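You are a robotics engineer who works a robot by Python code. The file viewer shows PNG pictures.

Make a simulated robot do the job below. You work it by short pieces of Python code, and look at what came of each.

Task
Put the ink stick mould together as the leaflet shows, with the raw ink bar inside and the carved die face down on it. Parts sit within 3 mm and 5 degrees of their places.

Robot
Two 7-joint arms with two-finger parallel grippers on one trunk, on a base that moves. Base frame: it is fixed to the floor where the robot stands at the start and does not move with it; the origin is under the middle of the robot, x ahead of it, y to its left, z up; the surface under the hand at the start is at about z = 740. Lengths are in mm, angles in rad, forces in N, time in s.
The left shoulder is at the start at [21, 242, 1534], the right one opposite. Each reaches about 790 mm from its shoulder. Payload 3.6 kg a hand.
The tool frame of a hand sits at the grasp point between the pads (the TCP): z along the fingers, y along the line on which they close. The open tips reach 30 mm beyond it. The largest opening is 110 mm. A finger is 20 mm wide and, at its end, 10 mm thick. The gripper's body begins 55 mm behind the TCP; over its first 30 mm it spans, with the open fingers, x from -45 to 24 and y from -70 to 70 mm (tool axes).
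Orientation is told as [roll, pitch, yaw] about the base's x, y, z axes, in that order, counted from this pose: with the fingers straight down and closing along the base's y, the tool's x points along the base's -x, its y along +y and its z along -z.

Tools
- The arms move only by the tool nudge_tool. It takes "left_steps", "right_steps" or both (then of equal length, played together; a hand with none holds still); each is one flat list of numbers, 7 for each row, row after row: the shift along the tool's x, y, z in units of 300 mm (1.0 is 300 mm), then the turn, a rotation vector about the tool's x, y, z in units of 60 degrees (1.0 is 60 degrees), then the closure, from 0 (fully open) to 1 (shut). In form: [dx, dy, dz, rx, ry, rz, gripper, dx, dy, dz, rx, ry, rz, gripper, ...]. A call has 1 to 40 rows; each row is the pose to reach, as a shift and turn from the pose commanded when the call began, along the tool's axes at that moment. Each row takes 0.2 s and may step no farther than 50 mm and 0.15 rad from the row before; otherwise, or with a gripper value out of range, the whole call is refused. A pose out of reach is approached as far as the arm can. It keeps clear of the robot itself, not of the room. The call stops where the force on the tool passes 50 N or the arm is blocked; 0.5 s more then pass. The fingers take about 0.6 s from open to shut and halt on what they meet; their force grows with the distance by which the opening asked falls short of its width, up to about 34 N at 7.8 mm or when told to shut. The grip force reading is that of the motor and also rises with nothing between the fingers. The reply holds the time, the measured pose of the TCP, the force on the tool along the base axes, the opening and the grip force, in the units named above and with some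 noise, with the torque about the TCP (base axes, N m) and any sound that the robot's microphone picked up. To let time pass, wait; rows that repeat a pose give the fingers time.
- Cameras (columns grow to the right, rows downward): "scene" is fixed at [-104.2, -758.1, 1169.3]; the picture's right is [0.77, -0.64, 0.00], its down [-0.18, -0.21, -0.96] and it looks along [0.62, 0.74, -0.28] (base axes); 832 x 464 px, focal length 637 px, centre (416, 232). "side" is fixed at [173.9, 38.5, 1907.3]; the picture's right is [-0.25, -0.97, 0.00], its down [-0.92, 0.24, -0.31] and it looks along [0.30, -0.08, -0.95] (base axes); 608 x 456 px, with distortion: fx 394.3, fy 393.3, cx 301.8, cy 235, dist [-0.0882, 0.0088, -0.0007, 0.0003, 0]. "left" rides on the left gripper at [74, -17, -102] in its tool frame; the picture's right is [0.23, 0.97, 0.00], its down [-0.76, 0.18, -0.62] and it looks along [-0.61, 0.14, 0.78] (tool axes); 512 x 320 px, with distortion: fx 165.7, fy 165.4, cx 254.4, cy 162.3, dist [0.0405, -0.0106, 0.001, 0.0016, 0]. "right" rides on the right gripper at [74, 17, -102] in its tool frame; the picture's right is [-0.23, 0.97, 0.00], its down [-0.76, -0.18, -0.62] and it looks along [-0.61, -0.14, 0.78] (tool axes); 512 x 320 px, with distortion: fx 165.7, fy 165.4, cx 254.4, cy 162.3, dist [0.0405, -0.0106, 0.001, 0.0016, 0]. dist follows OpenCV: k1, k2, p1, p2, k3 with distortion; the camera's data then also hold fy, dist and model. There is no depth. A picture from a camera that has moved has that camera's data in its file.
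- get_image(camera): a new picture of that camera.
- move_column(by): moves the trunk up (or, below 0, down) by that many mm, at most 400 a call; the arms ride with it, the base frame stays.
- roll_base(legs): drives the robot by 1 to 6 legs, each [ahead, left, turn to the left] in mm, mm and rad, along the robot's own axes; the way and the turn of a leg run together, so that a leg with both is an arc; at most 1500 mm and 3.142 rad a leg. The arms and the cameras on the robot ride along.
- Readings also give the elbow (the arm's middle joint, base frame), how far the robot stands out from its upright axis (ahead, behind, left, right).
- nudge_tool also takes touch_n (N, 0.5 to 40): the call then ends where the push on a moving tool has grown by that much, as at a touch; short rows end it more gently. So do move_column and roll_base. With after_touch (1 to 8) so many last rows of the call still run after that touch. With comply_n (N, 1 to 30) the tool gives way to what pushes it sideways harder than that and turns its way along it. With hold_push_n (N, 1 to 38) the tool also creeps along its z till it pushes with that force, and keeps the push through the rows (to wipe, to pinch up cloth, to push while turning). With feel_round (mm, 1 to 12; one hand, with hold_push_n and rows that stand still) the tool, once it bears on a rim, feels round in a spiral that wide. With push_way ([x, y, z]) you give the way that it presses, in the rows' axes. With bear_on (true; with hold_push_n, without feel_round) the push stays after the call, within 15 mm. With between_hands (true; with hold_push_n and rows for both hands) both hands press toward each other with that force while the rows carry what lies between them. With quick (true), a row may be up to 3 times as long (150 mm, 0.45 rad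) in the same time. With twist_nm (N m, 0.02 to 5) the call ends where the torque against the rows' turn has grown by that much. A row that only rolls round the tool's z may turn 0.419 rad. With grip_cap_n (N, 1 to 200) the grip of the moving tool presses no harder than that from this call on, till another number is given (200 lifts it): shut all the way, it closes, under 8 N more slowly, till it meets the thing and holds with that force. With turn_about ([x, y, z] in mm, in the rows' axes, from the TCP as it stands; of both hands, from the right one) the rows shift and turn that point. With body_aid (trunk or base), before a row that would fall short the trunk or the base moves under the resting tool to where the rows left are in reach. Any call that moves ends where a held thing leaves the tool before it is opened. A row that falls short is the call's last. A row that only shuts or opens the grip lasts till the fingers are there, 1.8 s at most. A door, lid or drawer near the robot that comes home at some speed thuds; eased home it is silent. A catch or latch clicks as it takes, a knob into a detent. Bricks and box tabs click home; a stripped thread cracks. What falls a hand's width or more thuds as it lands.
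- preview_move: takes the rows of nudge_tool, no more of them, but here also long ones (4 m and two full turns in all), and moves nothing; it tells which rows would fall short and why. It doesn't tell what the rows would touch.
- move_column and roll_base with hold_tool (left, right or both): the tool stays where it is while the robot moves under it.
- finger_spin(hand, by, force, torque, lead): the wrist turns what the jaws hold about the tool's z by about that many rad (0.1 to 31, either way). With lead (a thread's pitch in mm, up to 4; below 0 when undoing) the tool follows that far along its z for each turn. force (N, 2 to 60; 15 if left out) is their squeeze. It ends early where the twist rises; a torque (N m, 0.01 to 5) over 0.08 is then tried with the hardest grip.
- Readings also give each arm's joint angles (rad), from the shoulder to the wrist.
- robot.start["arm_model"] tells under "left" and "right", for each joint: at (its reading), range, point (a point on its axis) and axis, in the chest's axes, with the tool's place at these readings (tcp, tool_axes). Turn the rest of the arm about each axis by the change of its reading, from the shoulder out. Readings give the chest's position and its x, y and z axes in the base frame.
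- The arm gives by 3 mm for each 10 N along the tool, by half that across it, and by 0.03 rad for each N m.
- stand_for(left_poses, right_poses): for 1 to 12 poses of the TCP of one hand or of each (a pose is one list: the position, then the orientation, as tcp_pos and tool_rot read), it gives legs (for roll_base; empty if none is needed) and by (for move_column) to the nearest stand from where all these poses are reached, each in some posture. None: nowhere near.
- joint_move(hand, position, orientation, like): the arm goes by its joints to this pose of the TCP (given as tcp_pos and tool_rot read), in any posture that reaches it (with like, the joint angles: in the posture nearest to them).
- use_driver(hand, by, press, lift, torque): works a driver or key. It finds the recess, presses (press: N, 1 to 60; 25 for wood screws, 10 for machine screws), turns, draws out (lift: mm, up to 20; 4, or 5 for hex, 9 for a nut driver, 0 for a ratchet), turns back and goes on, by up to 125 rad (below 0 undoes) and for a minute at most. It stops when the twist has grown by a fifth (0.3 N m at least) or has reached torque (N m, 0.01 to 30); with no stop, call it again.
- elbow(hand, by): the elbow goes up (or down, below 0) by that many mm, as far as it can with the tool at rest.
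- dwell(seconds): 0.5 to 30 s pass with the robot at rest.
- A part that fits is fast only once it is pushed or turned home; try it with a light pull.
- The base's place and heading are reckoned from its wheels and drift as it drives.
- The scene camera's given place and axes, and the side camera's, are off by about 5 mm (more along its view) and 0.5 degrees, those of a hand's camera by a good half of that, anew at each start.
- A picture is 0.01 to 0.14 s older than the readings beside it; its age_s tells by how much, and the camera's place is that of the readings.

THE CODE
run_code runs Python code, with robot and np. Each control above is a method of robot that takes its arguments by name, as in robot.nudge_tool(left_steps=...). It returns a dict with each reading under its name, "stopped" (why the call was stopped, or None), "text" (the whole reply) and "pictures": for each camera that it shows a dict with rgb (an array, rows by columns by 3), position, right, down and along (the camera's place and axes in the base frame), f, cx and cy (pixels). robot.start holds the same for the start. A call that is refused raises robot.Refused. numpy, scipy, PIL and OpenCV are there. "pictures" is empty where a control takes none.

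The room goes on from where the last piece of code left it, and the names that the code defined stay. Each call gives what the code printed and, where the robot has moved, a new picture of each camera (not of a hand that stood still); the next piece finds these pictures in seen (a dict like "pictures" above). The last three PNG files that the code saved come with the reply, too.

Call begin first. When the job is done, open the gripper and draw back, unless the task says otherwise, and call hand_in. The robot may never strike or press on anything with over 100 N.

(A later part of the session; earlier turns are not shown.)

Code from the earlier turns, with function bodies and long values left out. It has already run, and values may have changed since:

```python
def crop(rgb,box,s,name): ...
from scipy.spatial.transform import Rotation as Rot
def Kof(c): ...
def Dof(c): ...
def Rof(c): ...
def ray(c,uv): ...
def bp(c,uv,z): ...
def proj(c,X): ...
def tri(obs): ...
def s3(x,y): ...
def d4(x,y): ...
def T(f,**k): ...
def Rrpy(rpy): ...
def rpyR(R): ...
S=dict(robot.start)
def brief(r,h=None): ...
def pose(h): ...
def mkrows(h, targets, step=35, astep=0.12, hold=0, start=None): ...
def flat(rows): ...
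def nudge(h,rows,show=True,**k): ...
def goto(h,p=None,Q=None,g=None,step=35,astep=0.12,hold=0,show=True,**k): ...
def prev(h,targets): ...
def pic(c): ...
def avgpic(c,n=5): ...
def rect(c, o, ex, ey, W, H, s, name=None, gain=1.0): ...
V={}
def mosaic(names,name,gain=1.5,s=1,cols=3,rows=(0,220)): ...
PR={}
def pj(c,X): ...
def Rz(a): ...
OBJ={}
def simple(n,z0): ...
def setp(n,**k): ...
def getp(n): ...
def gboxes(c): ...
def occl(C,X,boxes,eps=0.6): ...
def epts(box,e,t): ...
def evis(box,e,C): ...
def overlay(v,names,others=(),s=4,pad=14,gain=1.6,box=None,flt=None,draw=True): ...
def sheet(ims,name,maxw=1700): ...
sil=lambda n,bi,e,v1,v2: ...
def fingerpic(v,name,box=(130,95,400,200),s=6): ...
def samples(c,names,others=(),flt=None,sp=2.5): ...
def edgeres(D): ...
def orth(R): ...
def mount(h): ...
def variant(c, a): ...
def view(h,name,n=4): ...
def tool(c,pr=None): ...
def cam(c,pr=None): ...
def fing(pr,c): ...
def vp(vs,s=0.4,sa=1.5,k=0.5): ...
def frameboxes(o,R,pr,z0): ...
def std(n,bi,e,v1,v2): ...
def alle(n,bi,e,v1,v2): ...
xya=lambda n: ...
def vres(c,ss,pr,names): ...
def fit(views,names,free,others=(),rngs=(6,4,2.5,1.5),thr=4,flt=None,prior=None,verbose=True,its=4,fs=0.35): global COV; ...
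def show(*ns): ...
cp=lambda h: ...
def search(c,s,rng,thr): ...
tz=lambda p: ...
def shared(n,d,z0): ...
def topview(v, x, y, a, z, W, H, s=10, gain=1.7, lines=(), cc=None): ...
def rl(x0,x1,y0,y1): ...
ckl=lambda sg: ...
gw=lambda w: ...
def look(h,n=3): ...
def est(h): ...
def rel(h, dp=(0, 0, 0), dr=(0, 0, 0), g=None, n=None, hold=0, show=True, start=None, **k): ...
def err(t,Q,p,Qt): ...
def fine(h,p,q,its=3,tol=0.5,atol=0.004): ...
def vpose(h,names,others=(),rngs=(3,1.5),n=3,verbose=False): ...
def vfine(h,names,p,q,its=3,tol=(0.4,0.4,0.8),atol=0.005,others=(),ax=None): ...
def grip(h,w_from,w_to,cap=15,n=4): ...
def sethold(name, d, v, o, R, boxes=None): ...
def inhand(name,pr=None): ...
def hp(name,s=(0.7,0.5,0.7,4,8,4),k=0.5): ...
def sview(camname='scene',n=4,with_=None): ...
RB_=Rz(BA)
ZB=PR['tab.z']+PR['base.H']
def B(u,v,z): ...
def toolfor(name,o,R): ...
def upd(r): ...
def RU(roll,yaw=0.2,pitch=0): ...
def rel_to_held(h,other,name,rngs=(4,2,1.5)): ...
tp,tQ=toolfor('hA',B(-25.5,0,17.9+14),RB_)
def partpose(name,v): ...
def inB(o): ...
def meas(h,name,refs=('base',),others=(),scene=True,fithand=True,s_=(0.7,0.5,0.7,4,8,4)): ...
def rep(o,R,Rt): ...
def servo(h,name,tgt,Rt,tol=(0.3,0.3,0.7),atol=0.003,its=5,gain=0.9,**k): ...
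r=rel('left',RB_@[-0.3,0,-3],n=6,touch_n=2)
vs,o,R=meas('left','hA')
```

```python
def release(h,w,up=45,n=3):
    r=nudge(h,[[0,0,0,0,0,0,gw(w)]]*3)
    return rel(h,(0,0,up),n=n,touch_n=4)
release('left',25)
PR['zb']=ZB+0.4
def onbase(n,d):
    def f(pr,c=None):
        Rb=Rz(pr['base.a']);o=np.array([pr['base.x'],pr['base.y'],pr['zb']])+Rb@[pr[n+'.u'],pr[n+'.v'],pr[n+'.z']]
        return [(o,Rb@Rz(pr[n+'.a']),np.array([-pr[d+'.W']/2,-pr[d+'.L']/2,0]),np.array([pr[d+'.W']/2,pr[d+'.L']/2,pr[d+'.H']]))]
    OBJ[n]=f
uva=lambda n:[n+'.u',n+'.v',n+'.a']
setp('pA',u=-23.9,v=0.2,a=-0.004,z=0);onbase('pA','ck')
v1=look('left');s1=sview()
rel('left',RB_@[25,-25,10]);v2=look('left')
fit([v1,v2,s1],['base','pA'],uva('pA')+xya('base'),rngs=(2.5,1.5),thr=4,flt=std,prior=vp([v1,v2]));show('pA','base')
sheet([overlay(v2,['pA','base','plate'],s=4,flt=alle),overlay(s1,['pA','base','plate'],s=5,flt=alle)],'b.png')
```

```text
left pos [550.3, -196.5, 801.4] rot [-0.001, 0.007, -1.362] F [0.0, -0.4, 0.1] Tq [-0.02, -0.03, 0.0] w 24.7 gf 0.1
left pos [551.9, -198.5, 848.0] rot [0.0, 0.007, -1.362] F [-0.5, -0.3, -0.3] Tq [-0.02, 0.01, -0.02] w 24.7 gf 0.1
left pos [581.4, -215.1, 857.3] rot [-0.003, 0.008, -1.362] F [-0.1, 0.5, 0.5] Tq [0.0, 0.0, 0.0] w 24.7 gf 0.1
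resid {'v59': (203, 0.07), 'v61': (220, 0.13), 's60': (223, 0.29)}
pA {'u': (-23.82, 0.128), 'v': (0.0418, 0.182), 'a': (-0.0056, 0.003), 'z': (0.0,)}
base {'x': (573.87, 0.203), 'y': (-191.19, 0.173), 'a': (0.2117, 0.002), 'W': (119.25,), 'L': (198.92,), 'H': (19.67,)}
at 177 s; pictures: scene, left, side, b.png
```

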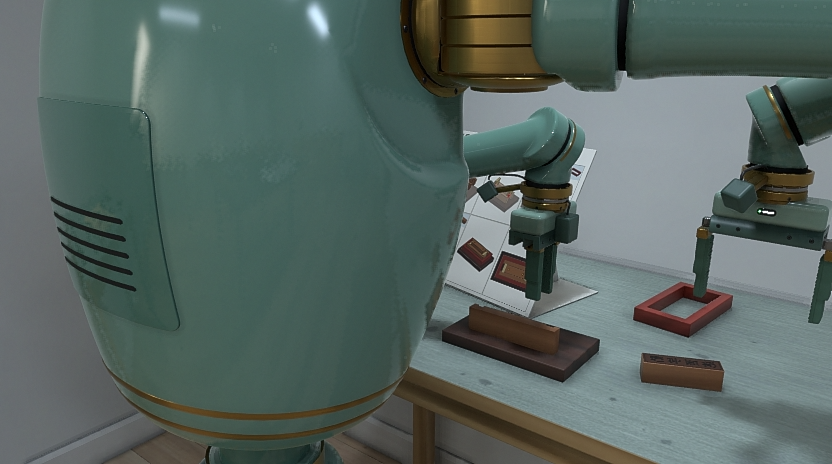

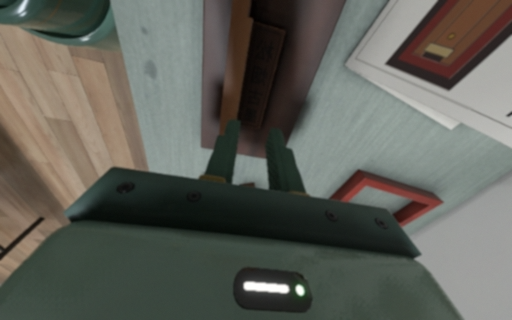

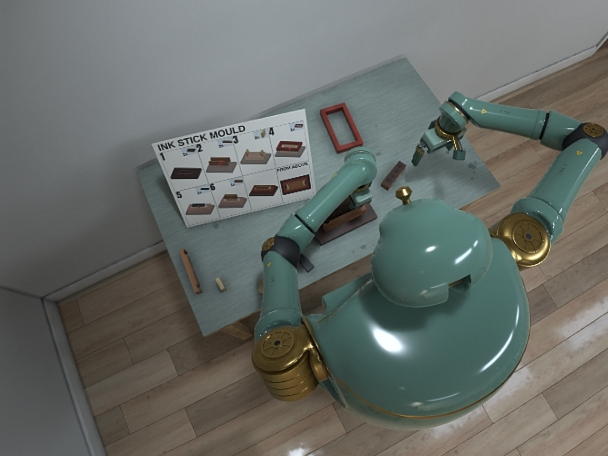

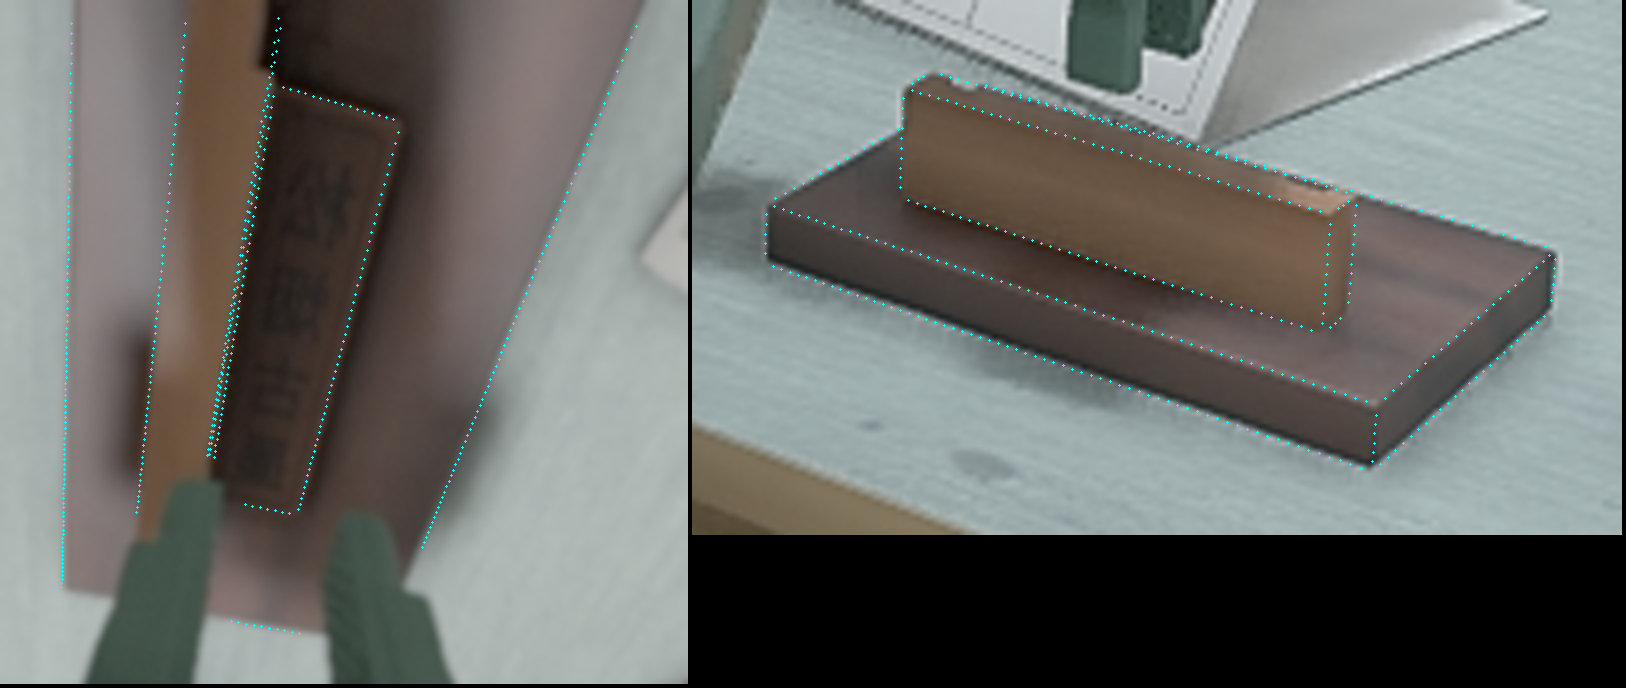

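```python
setp('base',x=574.0,y=-191.1,a=0.2100);RB_=Rz(PR['base.a']);PR['pA.a']=-0.004
yb=PR['cB.a']+np.pi/2;pb=np.array([PR['cB.x'],PR['cB.y'],781.])
nudge('left',mkrows('left',[([520,50,860],Rrpy([0,0,-0.6]),gw(38)),(pb+[0,0,70],Rrpy([0,0,yb]),None),(pb+[0,0,38],None,None)]))
NB=['cB','e1']
v=vfine('left',NB,pb+[0,0,38],[0,0,yb],tol=(1.5,1.5,2),its=2,atol=0.01)
t,Q=tool(V[v])
rel('left',pb-t,n=4,touch_n=4)
v=vfine('left',NB,pb,[0,0,yb],tol=(1.2,0.6,1.2),its=3,atol=0.008,ax=Rz(yb))
sheet([overlay(v,NB+['fing'],s=4,flt=alle)],'a.png')
```

```text
left pos [510.9, 294.3, 810.4] rot [0.0, 0.001, 0.184] F [0.2, 0.5, -0.9] Tq [0.03, 0.05, -0.03] w 37.8 gf 0.1
  err [ 3.274 -1.17   7.276] [ 0.359 -0.041 -5.888]
  err [-0.846  0.098 -1.254] [-0.019 -0.996  2.256]
left pos [515.4, 290.1, 784.7] rot [0.0, -0.001, 0.173] F [0.5, 0.5, -0.6] Tq [-0.03, 0.01, -0.01] w 37.8 gf 0.0
  err [-0.285  3.718 -4.005] [0.969 0.145 3.427]
  err [ 0.203 -0.477  0.292] [ 1.447 -0.037  1.893]
at 186 s; pictures: scene, left, side, a.png
```

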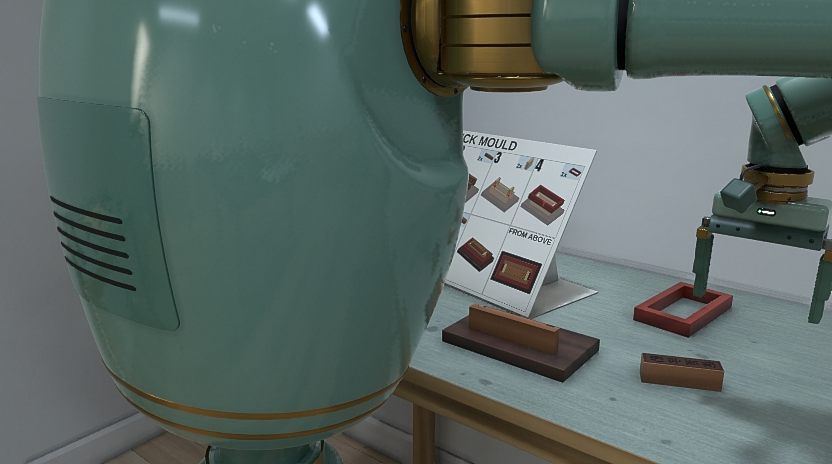

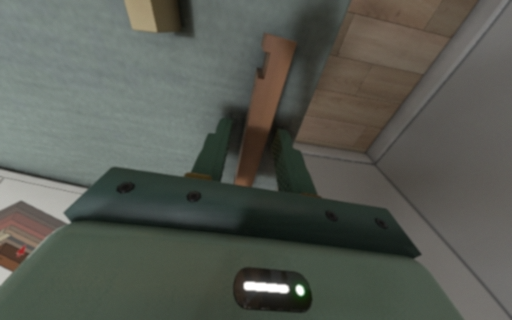

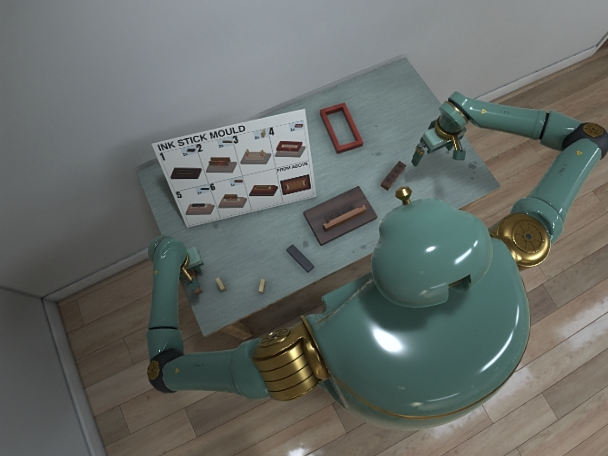

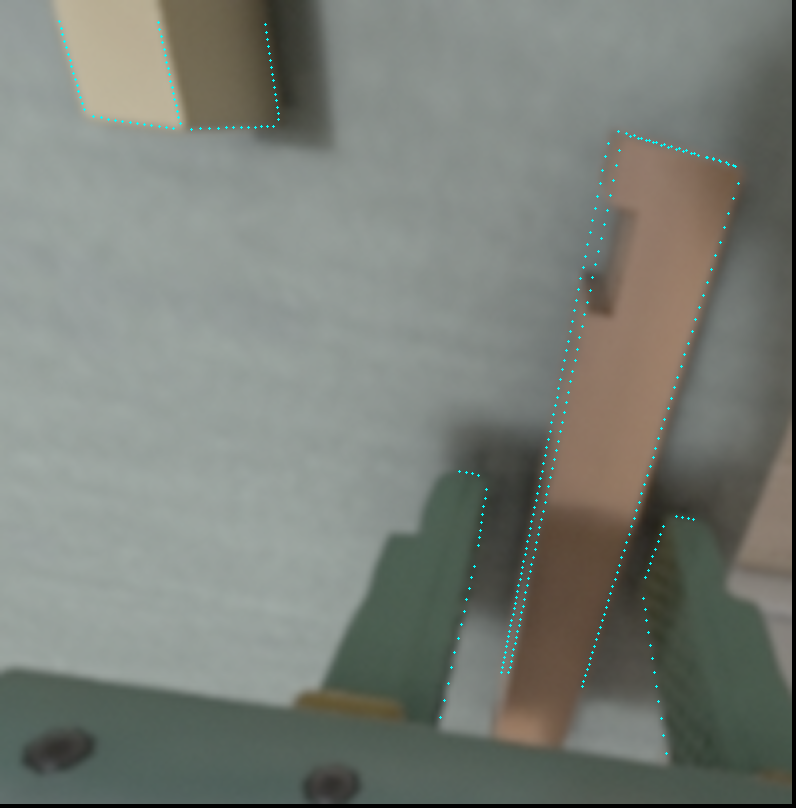

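```python
sethold('hB','ck',v,[PR['cB.x'],PR['cB.y'],PR['tab.z']+PR['ck.H']/2],Rz(PR['cB.a']))
r=grip('left',32,18,cap=200);assert 12<r['left_gripper_width']<17
r=rel('left',(0,0,15),n=3); r=rel('left',(0,0,42),n=3)
v=look('left');fit([v],['hB'],[],rngs=(3,1.5),thr=4,flt=std,prior=hp('hB'));show('hB');print(inhand('hB'))
RBf=RB_@Rz(np.pi)
tp,tQ=toolfor('hB',B(26,0,17.9+14),RBf);print(tp,rpyR(tQ))
r=nudge('left',mkrows('left',[([530,200,838],None,None),([545,60,845],tQ,None)],step=20,astep=0.1))
assert not r['stopped']
r=nudge('left',mkrows('left',[([565,-20,858],tQ,None),([tp[0],tp[1],858],tQ,None)],step=18))
vs,o,R=meas('left','hB',refs=('base','pA'));rep(o,R,RBf);show('hB')
sheet([overlay(vs[0],['hB','pA','base','plate'],s=4,flt=alle),overlay(vs[1],['hB','pA','base','plate'],s=5,flt=alle)],'b.png')
```

```text
left pos [514.6, 293.7, 780.0] rot [0.001, 0.002, 0.183] F [0.1, 0.6, 1.2] Tq [0.04, 0.02, -0.01] w 15.0 gf 34.2
left pos [513.8, 294.8, 795.8] rot [0.001, 0.002, 0.183] F [0.5, 0.3, 0.9] Tq [0.01, -0.03, 0.01] w 15.0 gf 34.2
left pos [515.1, 295.7, 838.6] rot [0.001, 0.002, 0.183] F [0.5, 0.3, -0.2] Tq [-0.04, 0.04, -0.02] w 15.1 gf 34.1
resid {'v66': (62, 0.09)}
hB {'x': (-0.0652, 0.09), 'y': (0.3795, 0.158), 'z': (-0.1194, 0.603), 'rx': (0.1447, 3.24), 'ry': (1.5132, 4.904), 'rz': (0.8443, 2.886)}
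(array([-0.276, -0.064, 22.612]), array([[-0.001, -1.   , -0.001],
       [-1.   ,  0.001, -0.001],
       [ 0.001,  0.001, -1.   ]]))
[ 599.457 -185.364  814.256] [-0.001 -0.001 -1.362]
left pos [541.4, 59.2, 845.1] rot [-0.004, -0.004, -1.37] F [-0.3, 0.3, -1.4] Tq [-0.01, 0.03, 0.0] w 15.1 gf 34.1
left pos [601.7, -185.7, 857.4] rot [0.005, -0.001, -1.359] F [0.6, -0.8, -0.8] Tq [-0.01, 0.03, 0.0] w 15.1 gf 33.6
  at [27.515 -0.129 74.677] tilt/yaw mrad [-0.747 -4.253 -0.281]
hB {'x': (0.2142, 0.082), 'y': (0.3623, 0.132), 'z': (-0.0513, 0.186), 'rx': (2.7568, 3.051), 'ry': (1.8893, 3.33), 'rz': (3.9748, 2.604)}
at 199 s; pictures: scene, left, side, b.png
```

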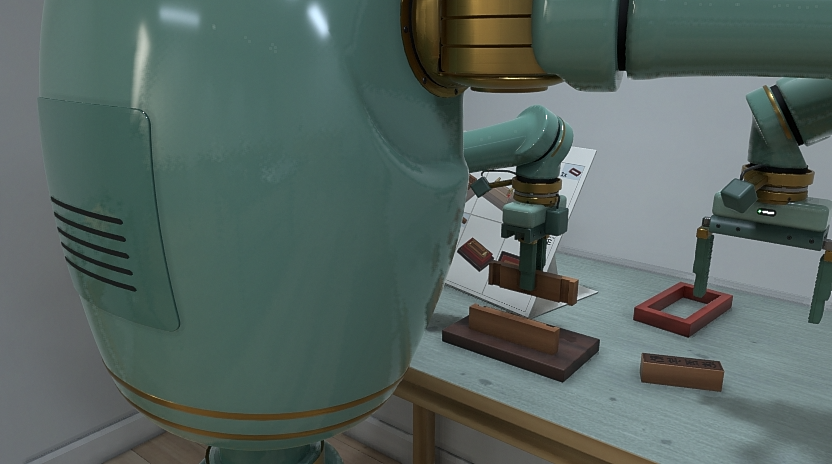

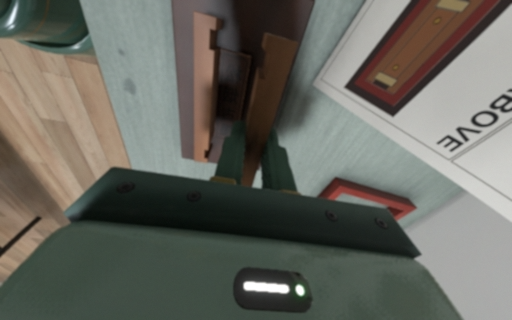

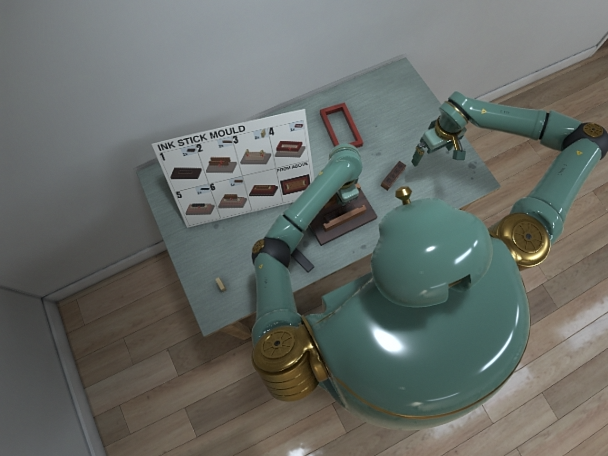

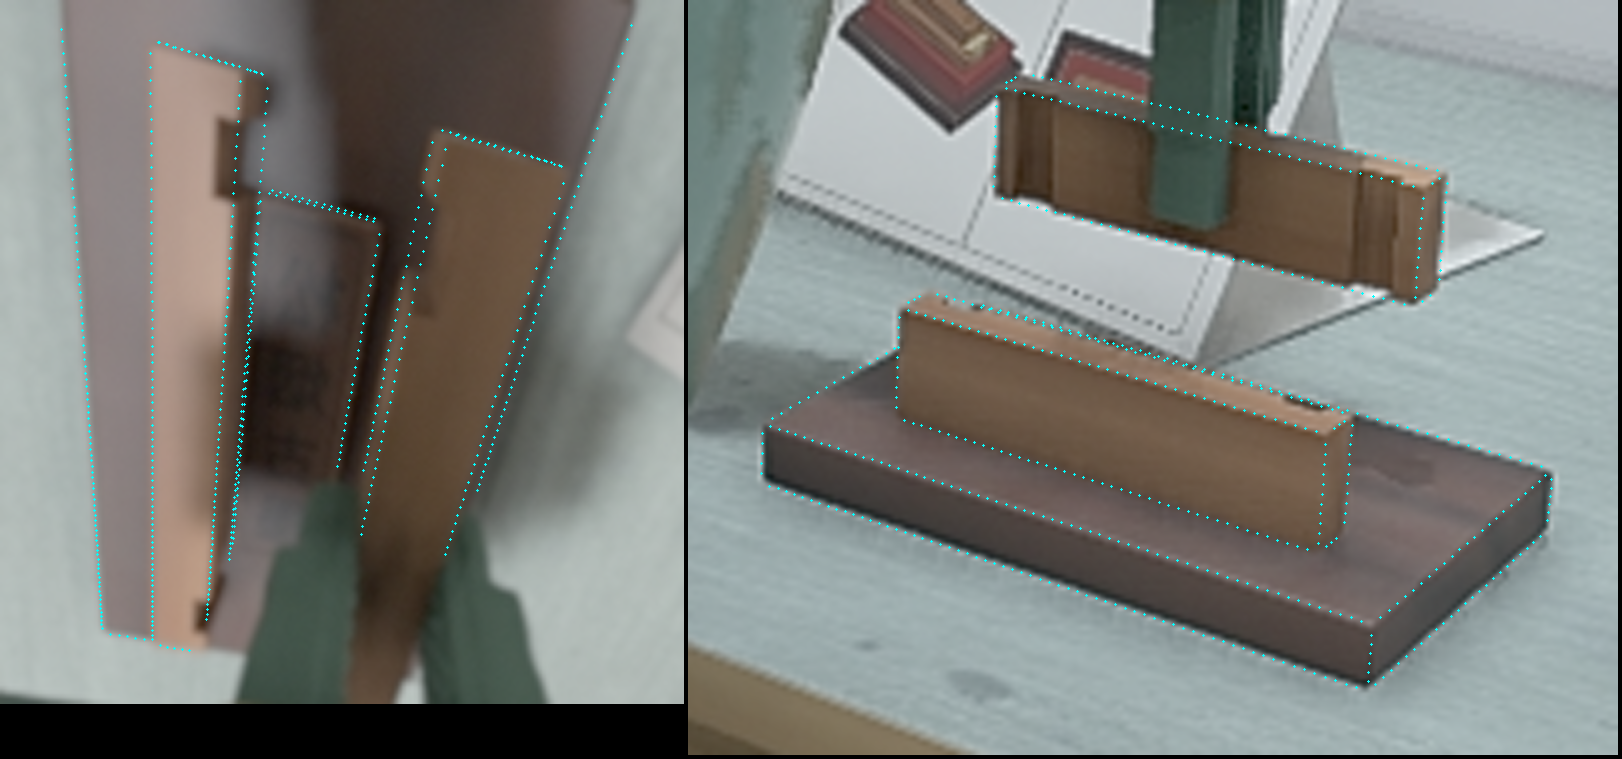

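```python
def servo(h,name,tgt,Rt,tol=(0.3,0.3,0.7),atol=(0.005,0.008,0.004),its=5,touch=3,**k):
    Rb=Rz(PR['base.a']);atol=np.array(atol)
    for i in range(its+1):
        vs,o,R=meas(h,name,**k);rep(o,R,Rt)
        e=np.array(tgt)-inB(o);dr=Rb.T@Rot.from_matrix(Rt@R.T).as_rotvec()
        if i==its or ((np.abs(e)<tol).all() and (np.abs(dr)<atol).all()): break
        t,Q=tool(V[vs[0]])
        dr=Rb@(np.sign(dr)*np.maximum(np.abs(dr)-0.002,0)*0.8*(np.abs(dr)>atol*0.9))
        e=np.where(np.abs(e)>1.5,e,0.7*e)
        dp=Rb@e+np.cross(dr,t-o)
        r=rel(h,dp,dr,show=False,n=max(1,int(np.linalg.norm(dp)/8)),**({'touch_n':touch} if touch else {}))
        if r['stopped']: vs,o,R=meas(h,name,**k);rep(o,R,Rt);break
    return vs,o,R
K=dict(refs=('base','pA'))
vs,o,R=servo('left','hB',(26,0,18.4+11),RBf,its=1,**K)
vs,o,R=servo('left','hB',(25.3,0,18.4+3),RBf,its=1,**K)
vs,o,R=servo('left','hB',(23.4,0.05,18.4+1.0),RBf,its=6,**K)
sheet([overlay(vs[0],['hB','pA','base','plate'],s=4,flt=alle),overlay(vs[1],['hB','pA','base','plate'],s=5,flt=alle)],'b.png')
```

```text
at [27.503 -0.196 74.737] tilt/yaw mrad [-0.632 -4.468 -0.092]
  at [28.113  0.697 27.59 ] tilt/yaw mrad [-1.28  -5.058  2.894]
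  at [28.156  0.717 27.726] tilt/yaw mrad [-1.538 -5.459  2.714]
  at [24.781 -1.285 22.158] tilt/yaw mrad [-4.17  -6.278  1.486]
  at [24.774 -1.23  22.175] tilt/yaw mrad [-3.536 -5.737  1.337]
  at [23.739 -0.179 19.547] tilt/yaw mrad [-3.205 -7.296  1.607]
  at [23.386  0.287 19.125] tilt/yaw mrad [-3.357 -7.743  0.391]
at 206 s; pictures: scene, left, side, b.png
```

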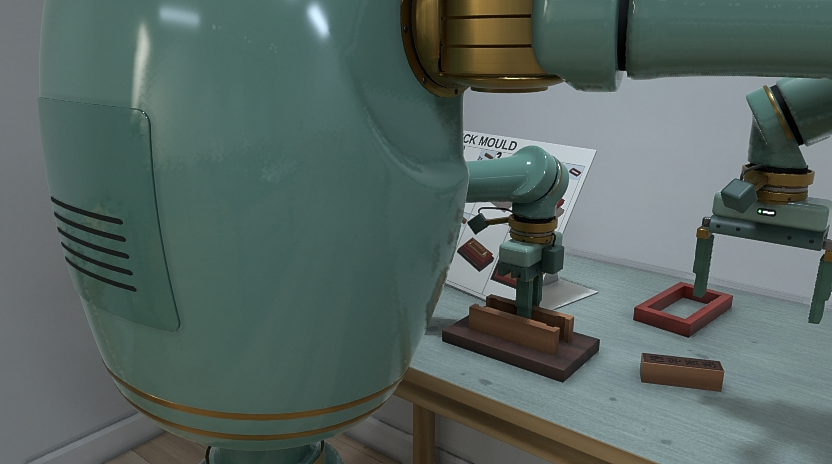

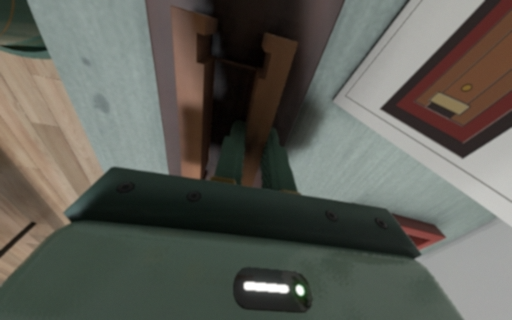

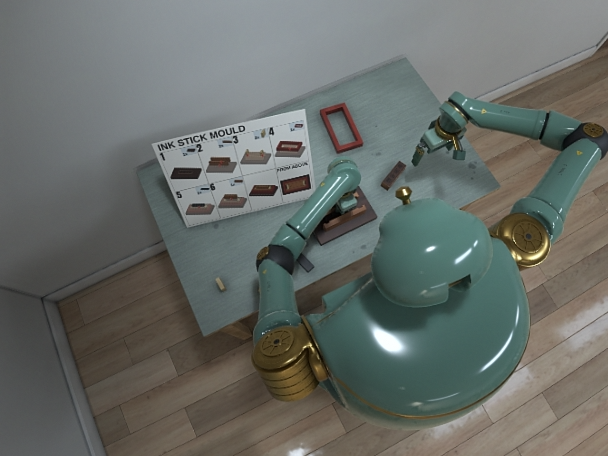

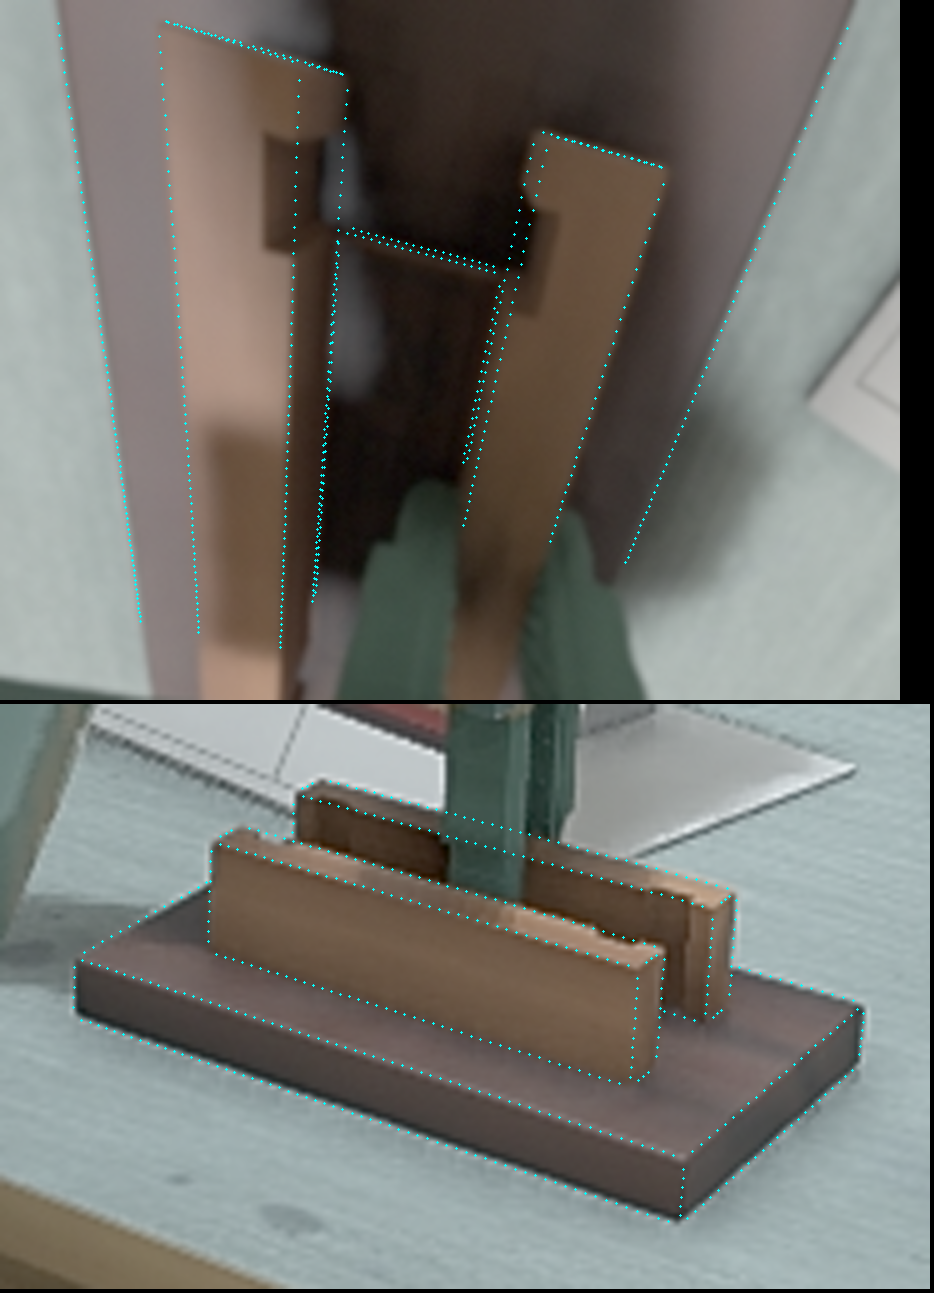

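```python
r=rel('left',RB_@[0,-0.15,-2.5],n=6,touch_n=1.8)
vs,o,R=meas('left','hB',**K);rep(o,R,RBf);print(S['left_mean force'])
```

```text
left pos [594.7, -185.5, 801.7] rot [0.005, -0.003, -1.359] F [0.8, -0.9, -0.9] Tq [-0.01, 0.01, -0.03] w 15.1 gf 33.9
STOPPED stopped in row 4 (left hand): the force on the tool changed by as much as was asked; the commanded pose now lies on the row's line, as far along as the tool got
  at [22.78   1.049 19.407] tilt/yaw mrad [-3.147 -8.06   0.539]
[0.31, 0.08, -0.61]
at 208 s; pictures: scene, side
```

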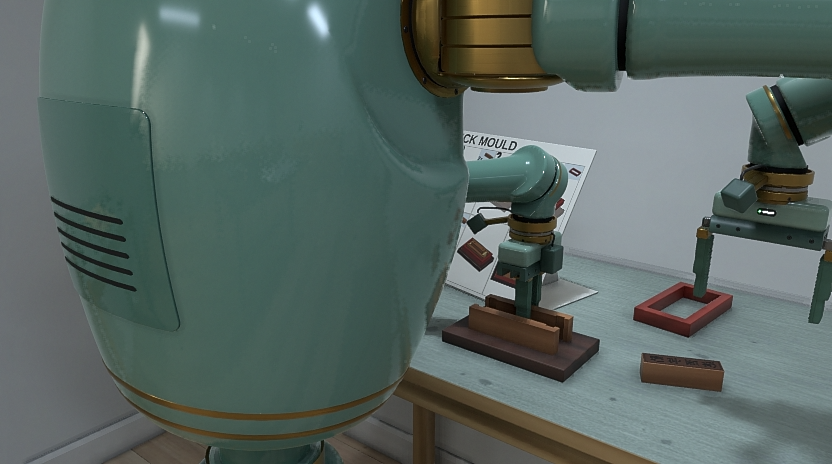

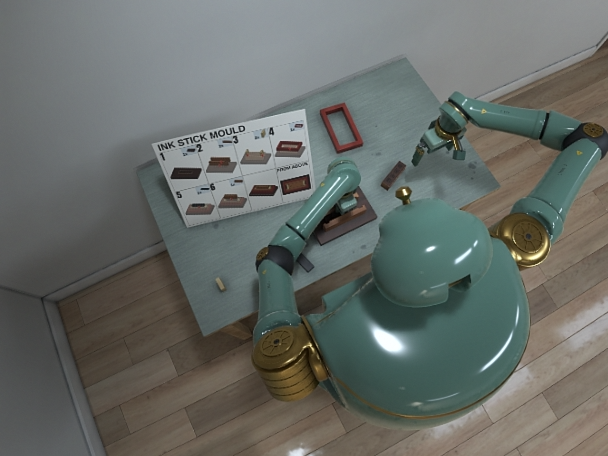

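```python
vs,o,R=servo('left','hB',(23.4,0.05,19.1),RBf,tol=(0.35,0.2,0.5),atol=(0.006,0.012,0.005),its=6,touch=None,**K)
r=rel('left',(0,0,-1.2),n=2)
vs,o,R=meas('left','hB',**K);rep(o,R,RBf);print(S['left_mean force'])
```

```text
at [22.763  0.991 19.466] tilt/yaw mrad [-2.86  -8.41   0.269]
  at [22.794  0.336 18.912] tilt/yaw mrad [-3.476 -9.258  0.074]
  at [23.16  -0.306 18.678] tilt/yaw mrad [-4.63  -7.72  -0.528]
  at [24.038 -0.737 19.43 ] tilt/yaw mrad [-4.874 -8.215 -0.182]
  at [23.757  0.01  18.702] tilt/yaw mrad [-2.571 -7.734  0.354]
  at [23.61   0.573 20.021] tilt/yaw mrad [-3.898 -7.492  0.548]
  at [22.747  0.541 19.384] tilt/yaw mrad [-3.623 -8.667 -0.062]
left pos [595.5, -185.8, 800.6] rot [0.006, -0.001, -1.36] F [0.5, -0.6, -0.4] Tq [0.02, -0.05, -0.04] w 15.1 gf 33.9
  at [22.711 -0.071 18.744] tilt/yaw mrad [-3.066 -9.594 -0.567]
[1.25, 0.31, -0.19]
at 215 s; pictures: scene, side
```

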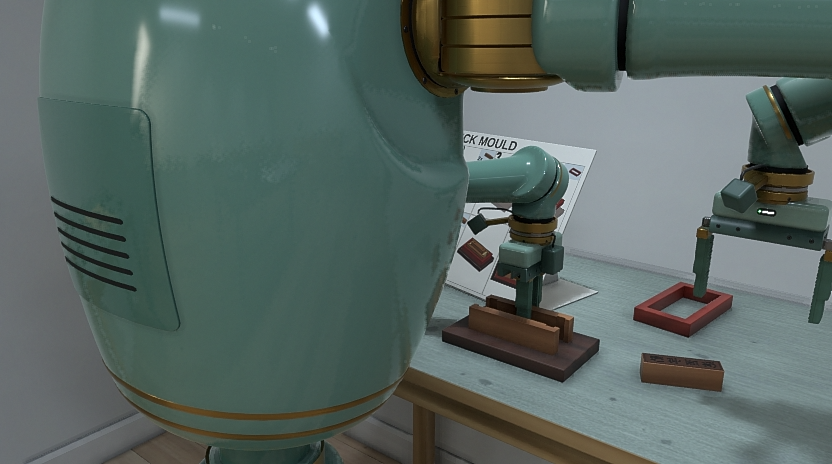

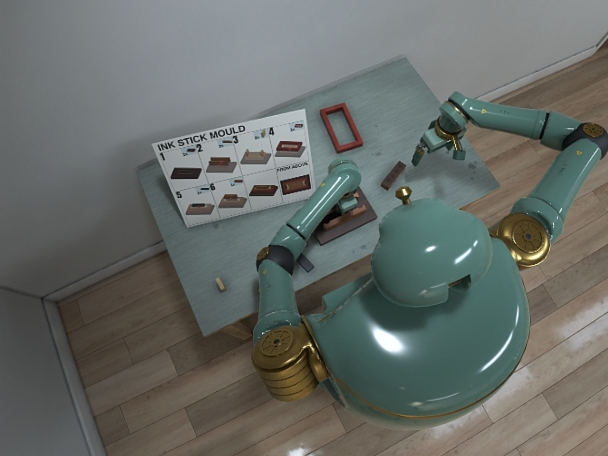

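```python
release('left',24,up=48)
setp('pB',u=22.85,v=0,a=0,z=0);onbase('pB','ck')
goto('left',B(10,0,95),tQ,gw(60));v1=look('left');s1=sview()
goto('left',B(10,-10,90),RU(0,0.21),gw(110));v2=look('left')
goto('left',B(40,10,90),RU(0,0.21),gw(110));v3=look('left')
MV=[v1,v2,v3]
fit(MV+[s1],['base','pA','pB'],uva('pA')+uva('pB')+xya('base'),rngs=(2.5,1.5),thr=4,flt=std,prior=vp(MV));show('pA','pB','base')
def cklines():
    o=[]
    for n,sg in(('pA',1),('pB',-1)):
        R=Rz(PR[n+'.a'])[:2,:2];c0=np.array([PR[n+'.u'],PR[n+'.v']])
        for x0,y0,x1,y1 in ckl(sg): o.append((*(c0+R@[x0,y0]),*(c0+R@[x1,y1])))
    return o
def mouldtop(v,z=None,s=8,extra=(),W=160,H=76,lines=True): return topview(v,PR['base.x'],PR['base.y'],PR['base.a'],PR['zb']+PR['ck.H'] if z is None else z,W,H,s=s,gain=2,lines=(cklines() if lines else [])+list(extra))
sheet([mouldtop(v) for v in MV[1:]],'a.png')
```

```text
left pos [595.1, -185.8, 800.5] rot [-0.003, 0.0, -1.36] F [0.2, -1.1, -0.1] Tq [0.02, 0.01, -0.01] w 24.2 gf 0.0
left pos [594.6, -186.8, 847.5] rot [-0.003, 0.0, -1.36] F [-0.1, -0.3, 0.2] Tq [-0.02, -0.01, -0.02] w 24.2 gf 0.1
left pos [583.1, -188.5, 855.5] rot [-0.003, 0.0, -1.36] F [-0.8, 0.7, 0.2] Tq [-0.04, -0.02, 0.0] w 60.1 gf 0.0
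left pos [588.0, -200.9, 850.0] rot [-0.003, -0.004, 0.211] F [0.2, -0.6, -0.2] Tq [-0.01, 0.0, -0.02] w 110.0 gf 0.1
left pos [611.2, -172.5, 850.2] rot [-0.003, -0.003, 0.21] F [-0.1, 1.0, 0.5] Tq [-0.01, -0.02, -0.01] w 110.0 gf 0.0
resid {'v101': (257, 0.26), 'v103': (382, 0.12), 'v104': (437, 0.21), 's102': (244, 0.32)}
pA {'u': (-23.29, 0.091), 'v': (0.509, 0.115), 'a': (-0.003, 0.002), 'z': (0.0,)}
pB {'u': (23.02, 0.107), 'v': (0.3256, 0.126), 'a': (-0.0027, 0.002), 'z': (0.0,)}
base {'x': (572.87, 0.171), 'y': (-191.69, 0.155), 'a': (0.2111, 0.001), 'W': (119.25,), 'L': (198.92,), 'H': (19.67,)}
at 225 s; pictures: scene, left, side, a.png
```

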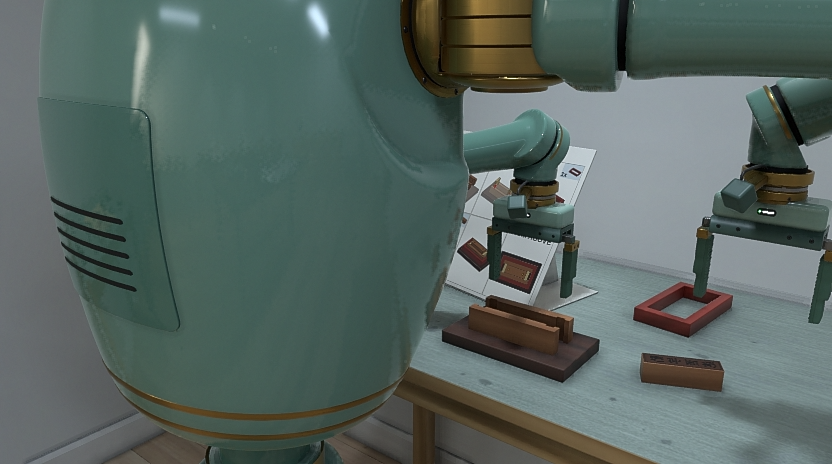

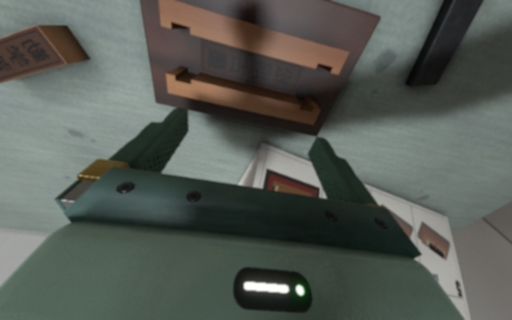

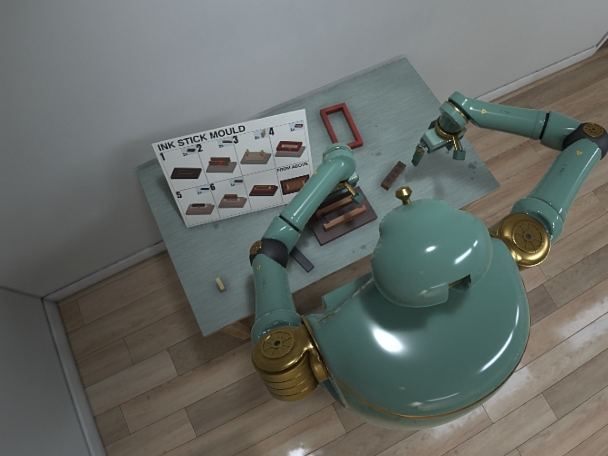

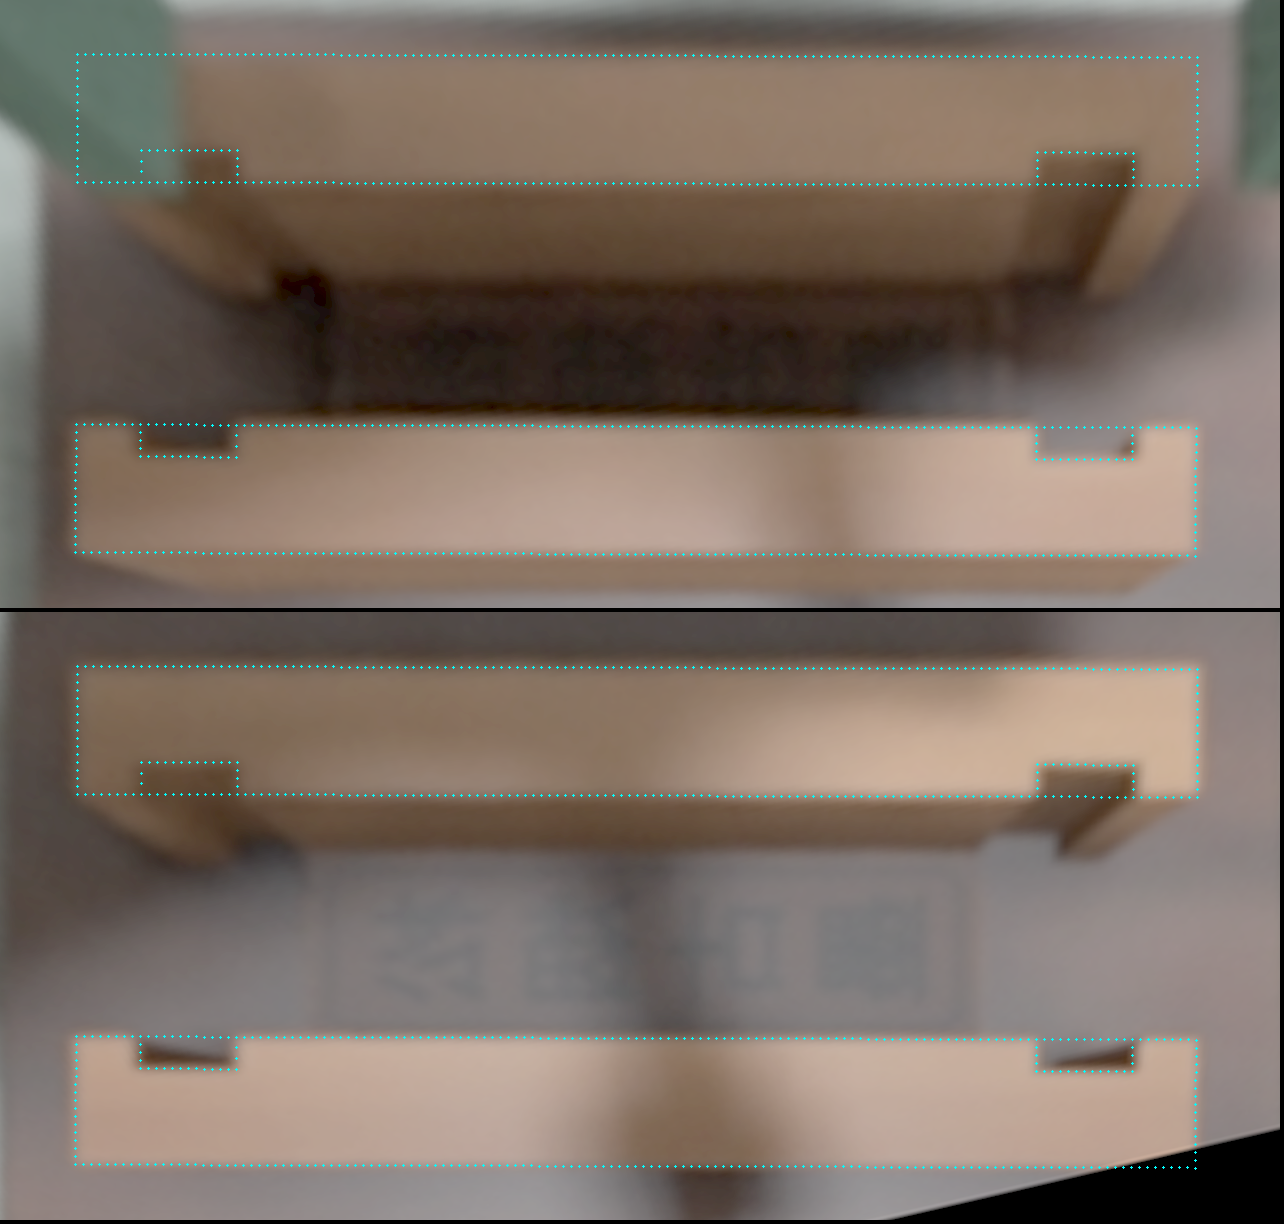

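```python
keep={k:PR[k] for k in xya('base')}
for s_,oth in(('sinit',[]),(s1,['pA','pB'])):
    fit([s_],['base'],xya('base'),others=oth,rngs=(2,1.5),thr=6,flt=std);print(getp('base'));PR.update(keep)
RB_=Rz(PR['base.a'])
ye=PR['e2.a']+np.pi/2;pe=np.array([PR['e2.x'],PR['e2.y'],784.]);print(ye)
nudge('left',mkrows('left',[([520,-20,860],Rrpy([0,0,0]),gw(34)),(pe+[0,0,70],Rrpy([0,0,ye]),None)]))
NB=['e2','ink']
v=vfine('left',NB,pe+[0,0,36],[0,0,ye],tol=(1.5,1.5,2),its=2,atol=0.01)
fit([v],['e2'],xya('e2'),rngs=(2,1.5),thr=5,flt=std);print(getp('e2'))
sheet([overlay(v,NB+['fing'],s=4,flt=alle)],'a.png')
```

```text
resid {'sinit': (143, 0.19)}
{'x': 574.62, 'y': -190.92, 'a': 0.208, 'W': 119.25, 'L': 198.92, 'H': 19.67}
resid {'s102': (99, 0.2)}
{'x': 573.95, 'y': -191.03, 'a': 0.2036, 'W': 119.25, 'L': 198.92, 'H': 19.67}
-0.4295673391590631
left pos [414.3, 93.0, 851.8] rot [-0.001, 0.001, -0.432] F [0.7, 0.1, 0.7] Tq [0.01, 0.03, -0.02] w 33.6 gf 0.0
  err [  0.425   0.889 -31.242] [-0.317 -2.435 -1.336]
  err [-0.219 -1.288 -0.764] [-0.011 -2.725 -2.154]
resid {'v106': (45, 0.18)}
{'x': 415.86, 'y': 93.4, 'a': -1.996}
at 229 s; pictures: scene, left, side, a.png
```

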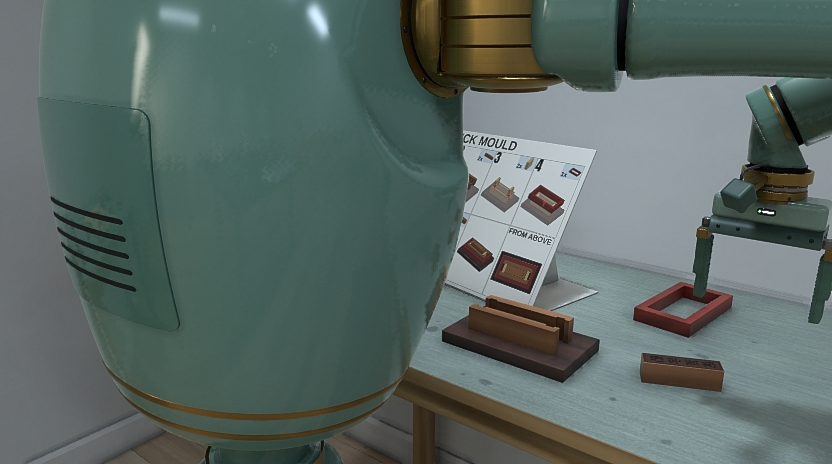

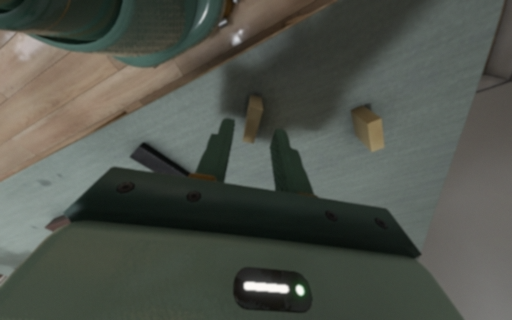

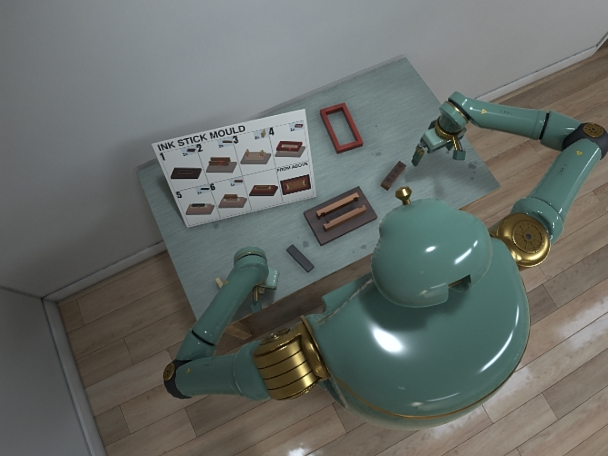

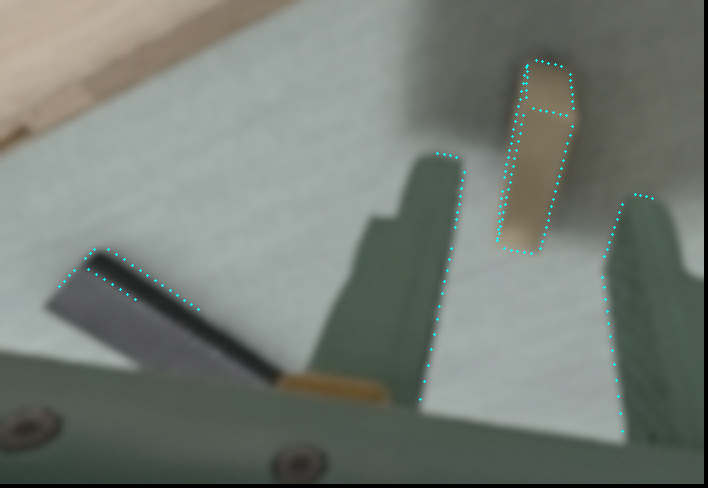

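```python
def pick_end(n,hn,NB):
    ye=PR[n+'.a']+np.pi/2;pe=np.array([PR[n+'.x'],PR[n+'.y'],784.])
    v,t,Q=vpose('left',NB)
    rel('left',pe-t,n=4,touch_n=4)
    v=vfine('left',NB,pe,[0,0,ye],tol=(0.9,0.6,1.2),its=4,atol=0.008,ax=Rz(ye))
    sethold(hn,'en',v,[PR[n+'.x'],PR[n+'.y'],PR['tab.z']+PR['en.H']/2],Rz(PR[n+'.a']))
    im=overlay(v,[n,'fing'],s=5,flt=alle)
    r=grip('left',28,13,cap=200);assert 8<r['left_gripper_width']<12.5
    r=rel('left',(0,0,15),n=3); r=rel('left',(0,0,45),n=3)
    v=look('left',5);print(inhand(hn));fit([v],[hn],[],rngs=(2,1.5),thr=4,flt=alle,prior=hp(hn,(0.5,0.5,0.5,4,8,4)));show(hn);print(inhand(hn))
    sheet([im,overlay(v,[hn,'fing'],s=7,flt=alle)],'a.png')
pick_end('e2','hE2',['e2','e1'])
```

```text
left pos [417.4, 93.5, 785.9] rot [-0.001, 0.004, -0.429] F [0.8, 0.2, -0.2] Tq [0.0, 0.04, 0.0] w 33.6 gf 0.1
  err [-1.935  0.2   -2.229] [-1.22  -3.433  3.237]
  err [-0.603 -0.455  0.167] [3.383 0.915 2.68 ]
left pos [417.3, 96.2, 783.9] rot [0.004, -0.006, -0.43] F [-0.3, -0.2, -0.3] Tq [-0.01, 0.01, 0.02] w 10.8 gf 33.8
left pos [417.0, 93.6, 797.4] rot [0.004, -0.006, -0.43] F [-0.5, 0.5, -0.5] Tq [0.0, 0.02, -0.01] w 10.8 gf 34.2
left pos [416.0, 95.1, 844.2] rot [0.004, -0.004, -0.43] F [0.2, -0.4, -0.7] Tq [-0.01, -0.01, 0.0] w 10.8 gf 33.6
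(array([ 0.66 , -0.386, 25.955]), array([[-0.003, -1.   , -0.002],
       [-1.   ,  0.003, -0.003],
       [ 0.003,  0.002, -1.   ]]))
resid {'v110': (31, 0.23)}
hE2 {'x': (-0.2783, 0.214), 'y': (0.2612, 0.149), 'z': (-0.3146, 0.428), 'rx': (0.3247, 3.554), 'ry': (5.37, 5.068), 'rz': (0.4062, 3.83)}
(array([ 0.382, -0.125, 25.64 ]), array([[-0.002, -1.   , -0.008],
       [-1.   ,  0.002, -0.002],
       [ 0.002,  0.008, -1.   ]]))
at 238 s; pictures: scene, left, side, a.png
```

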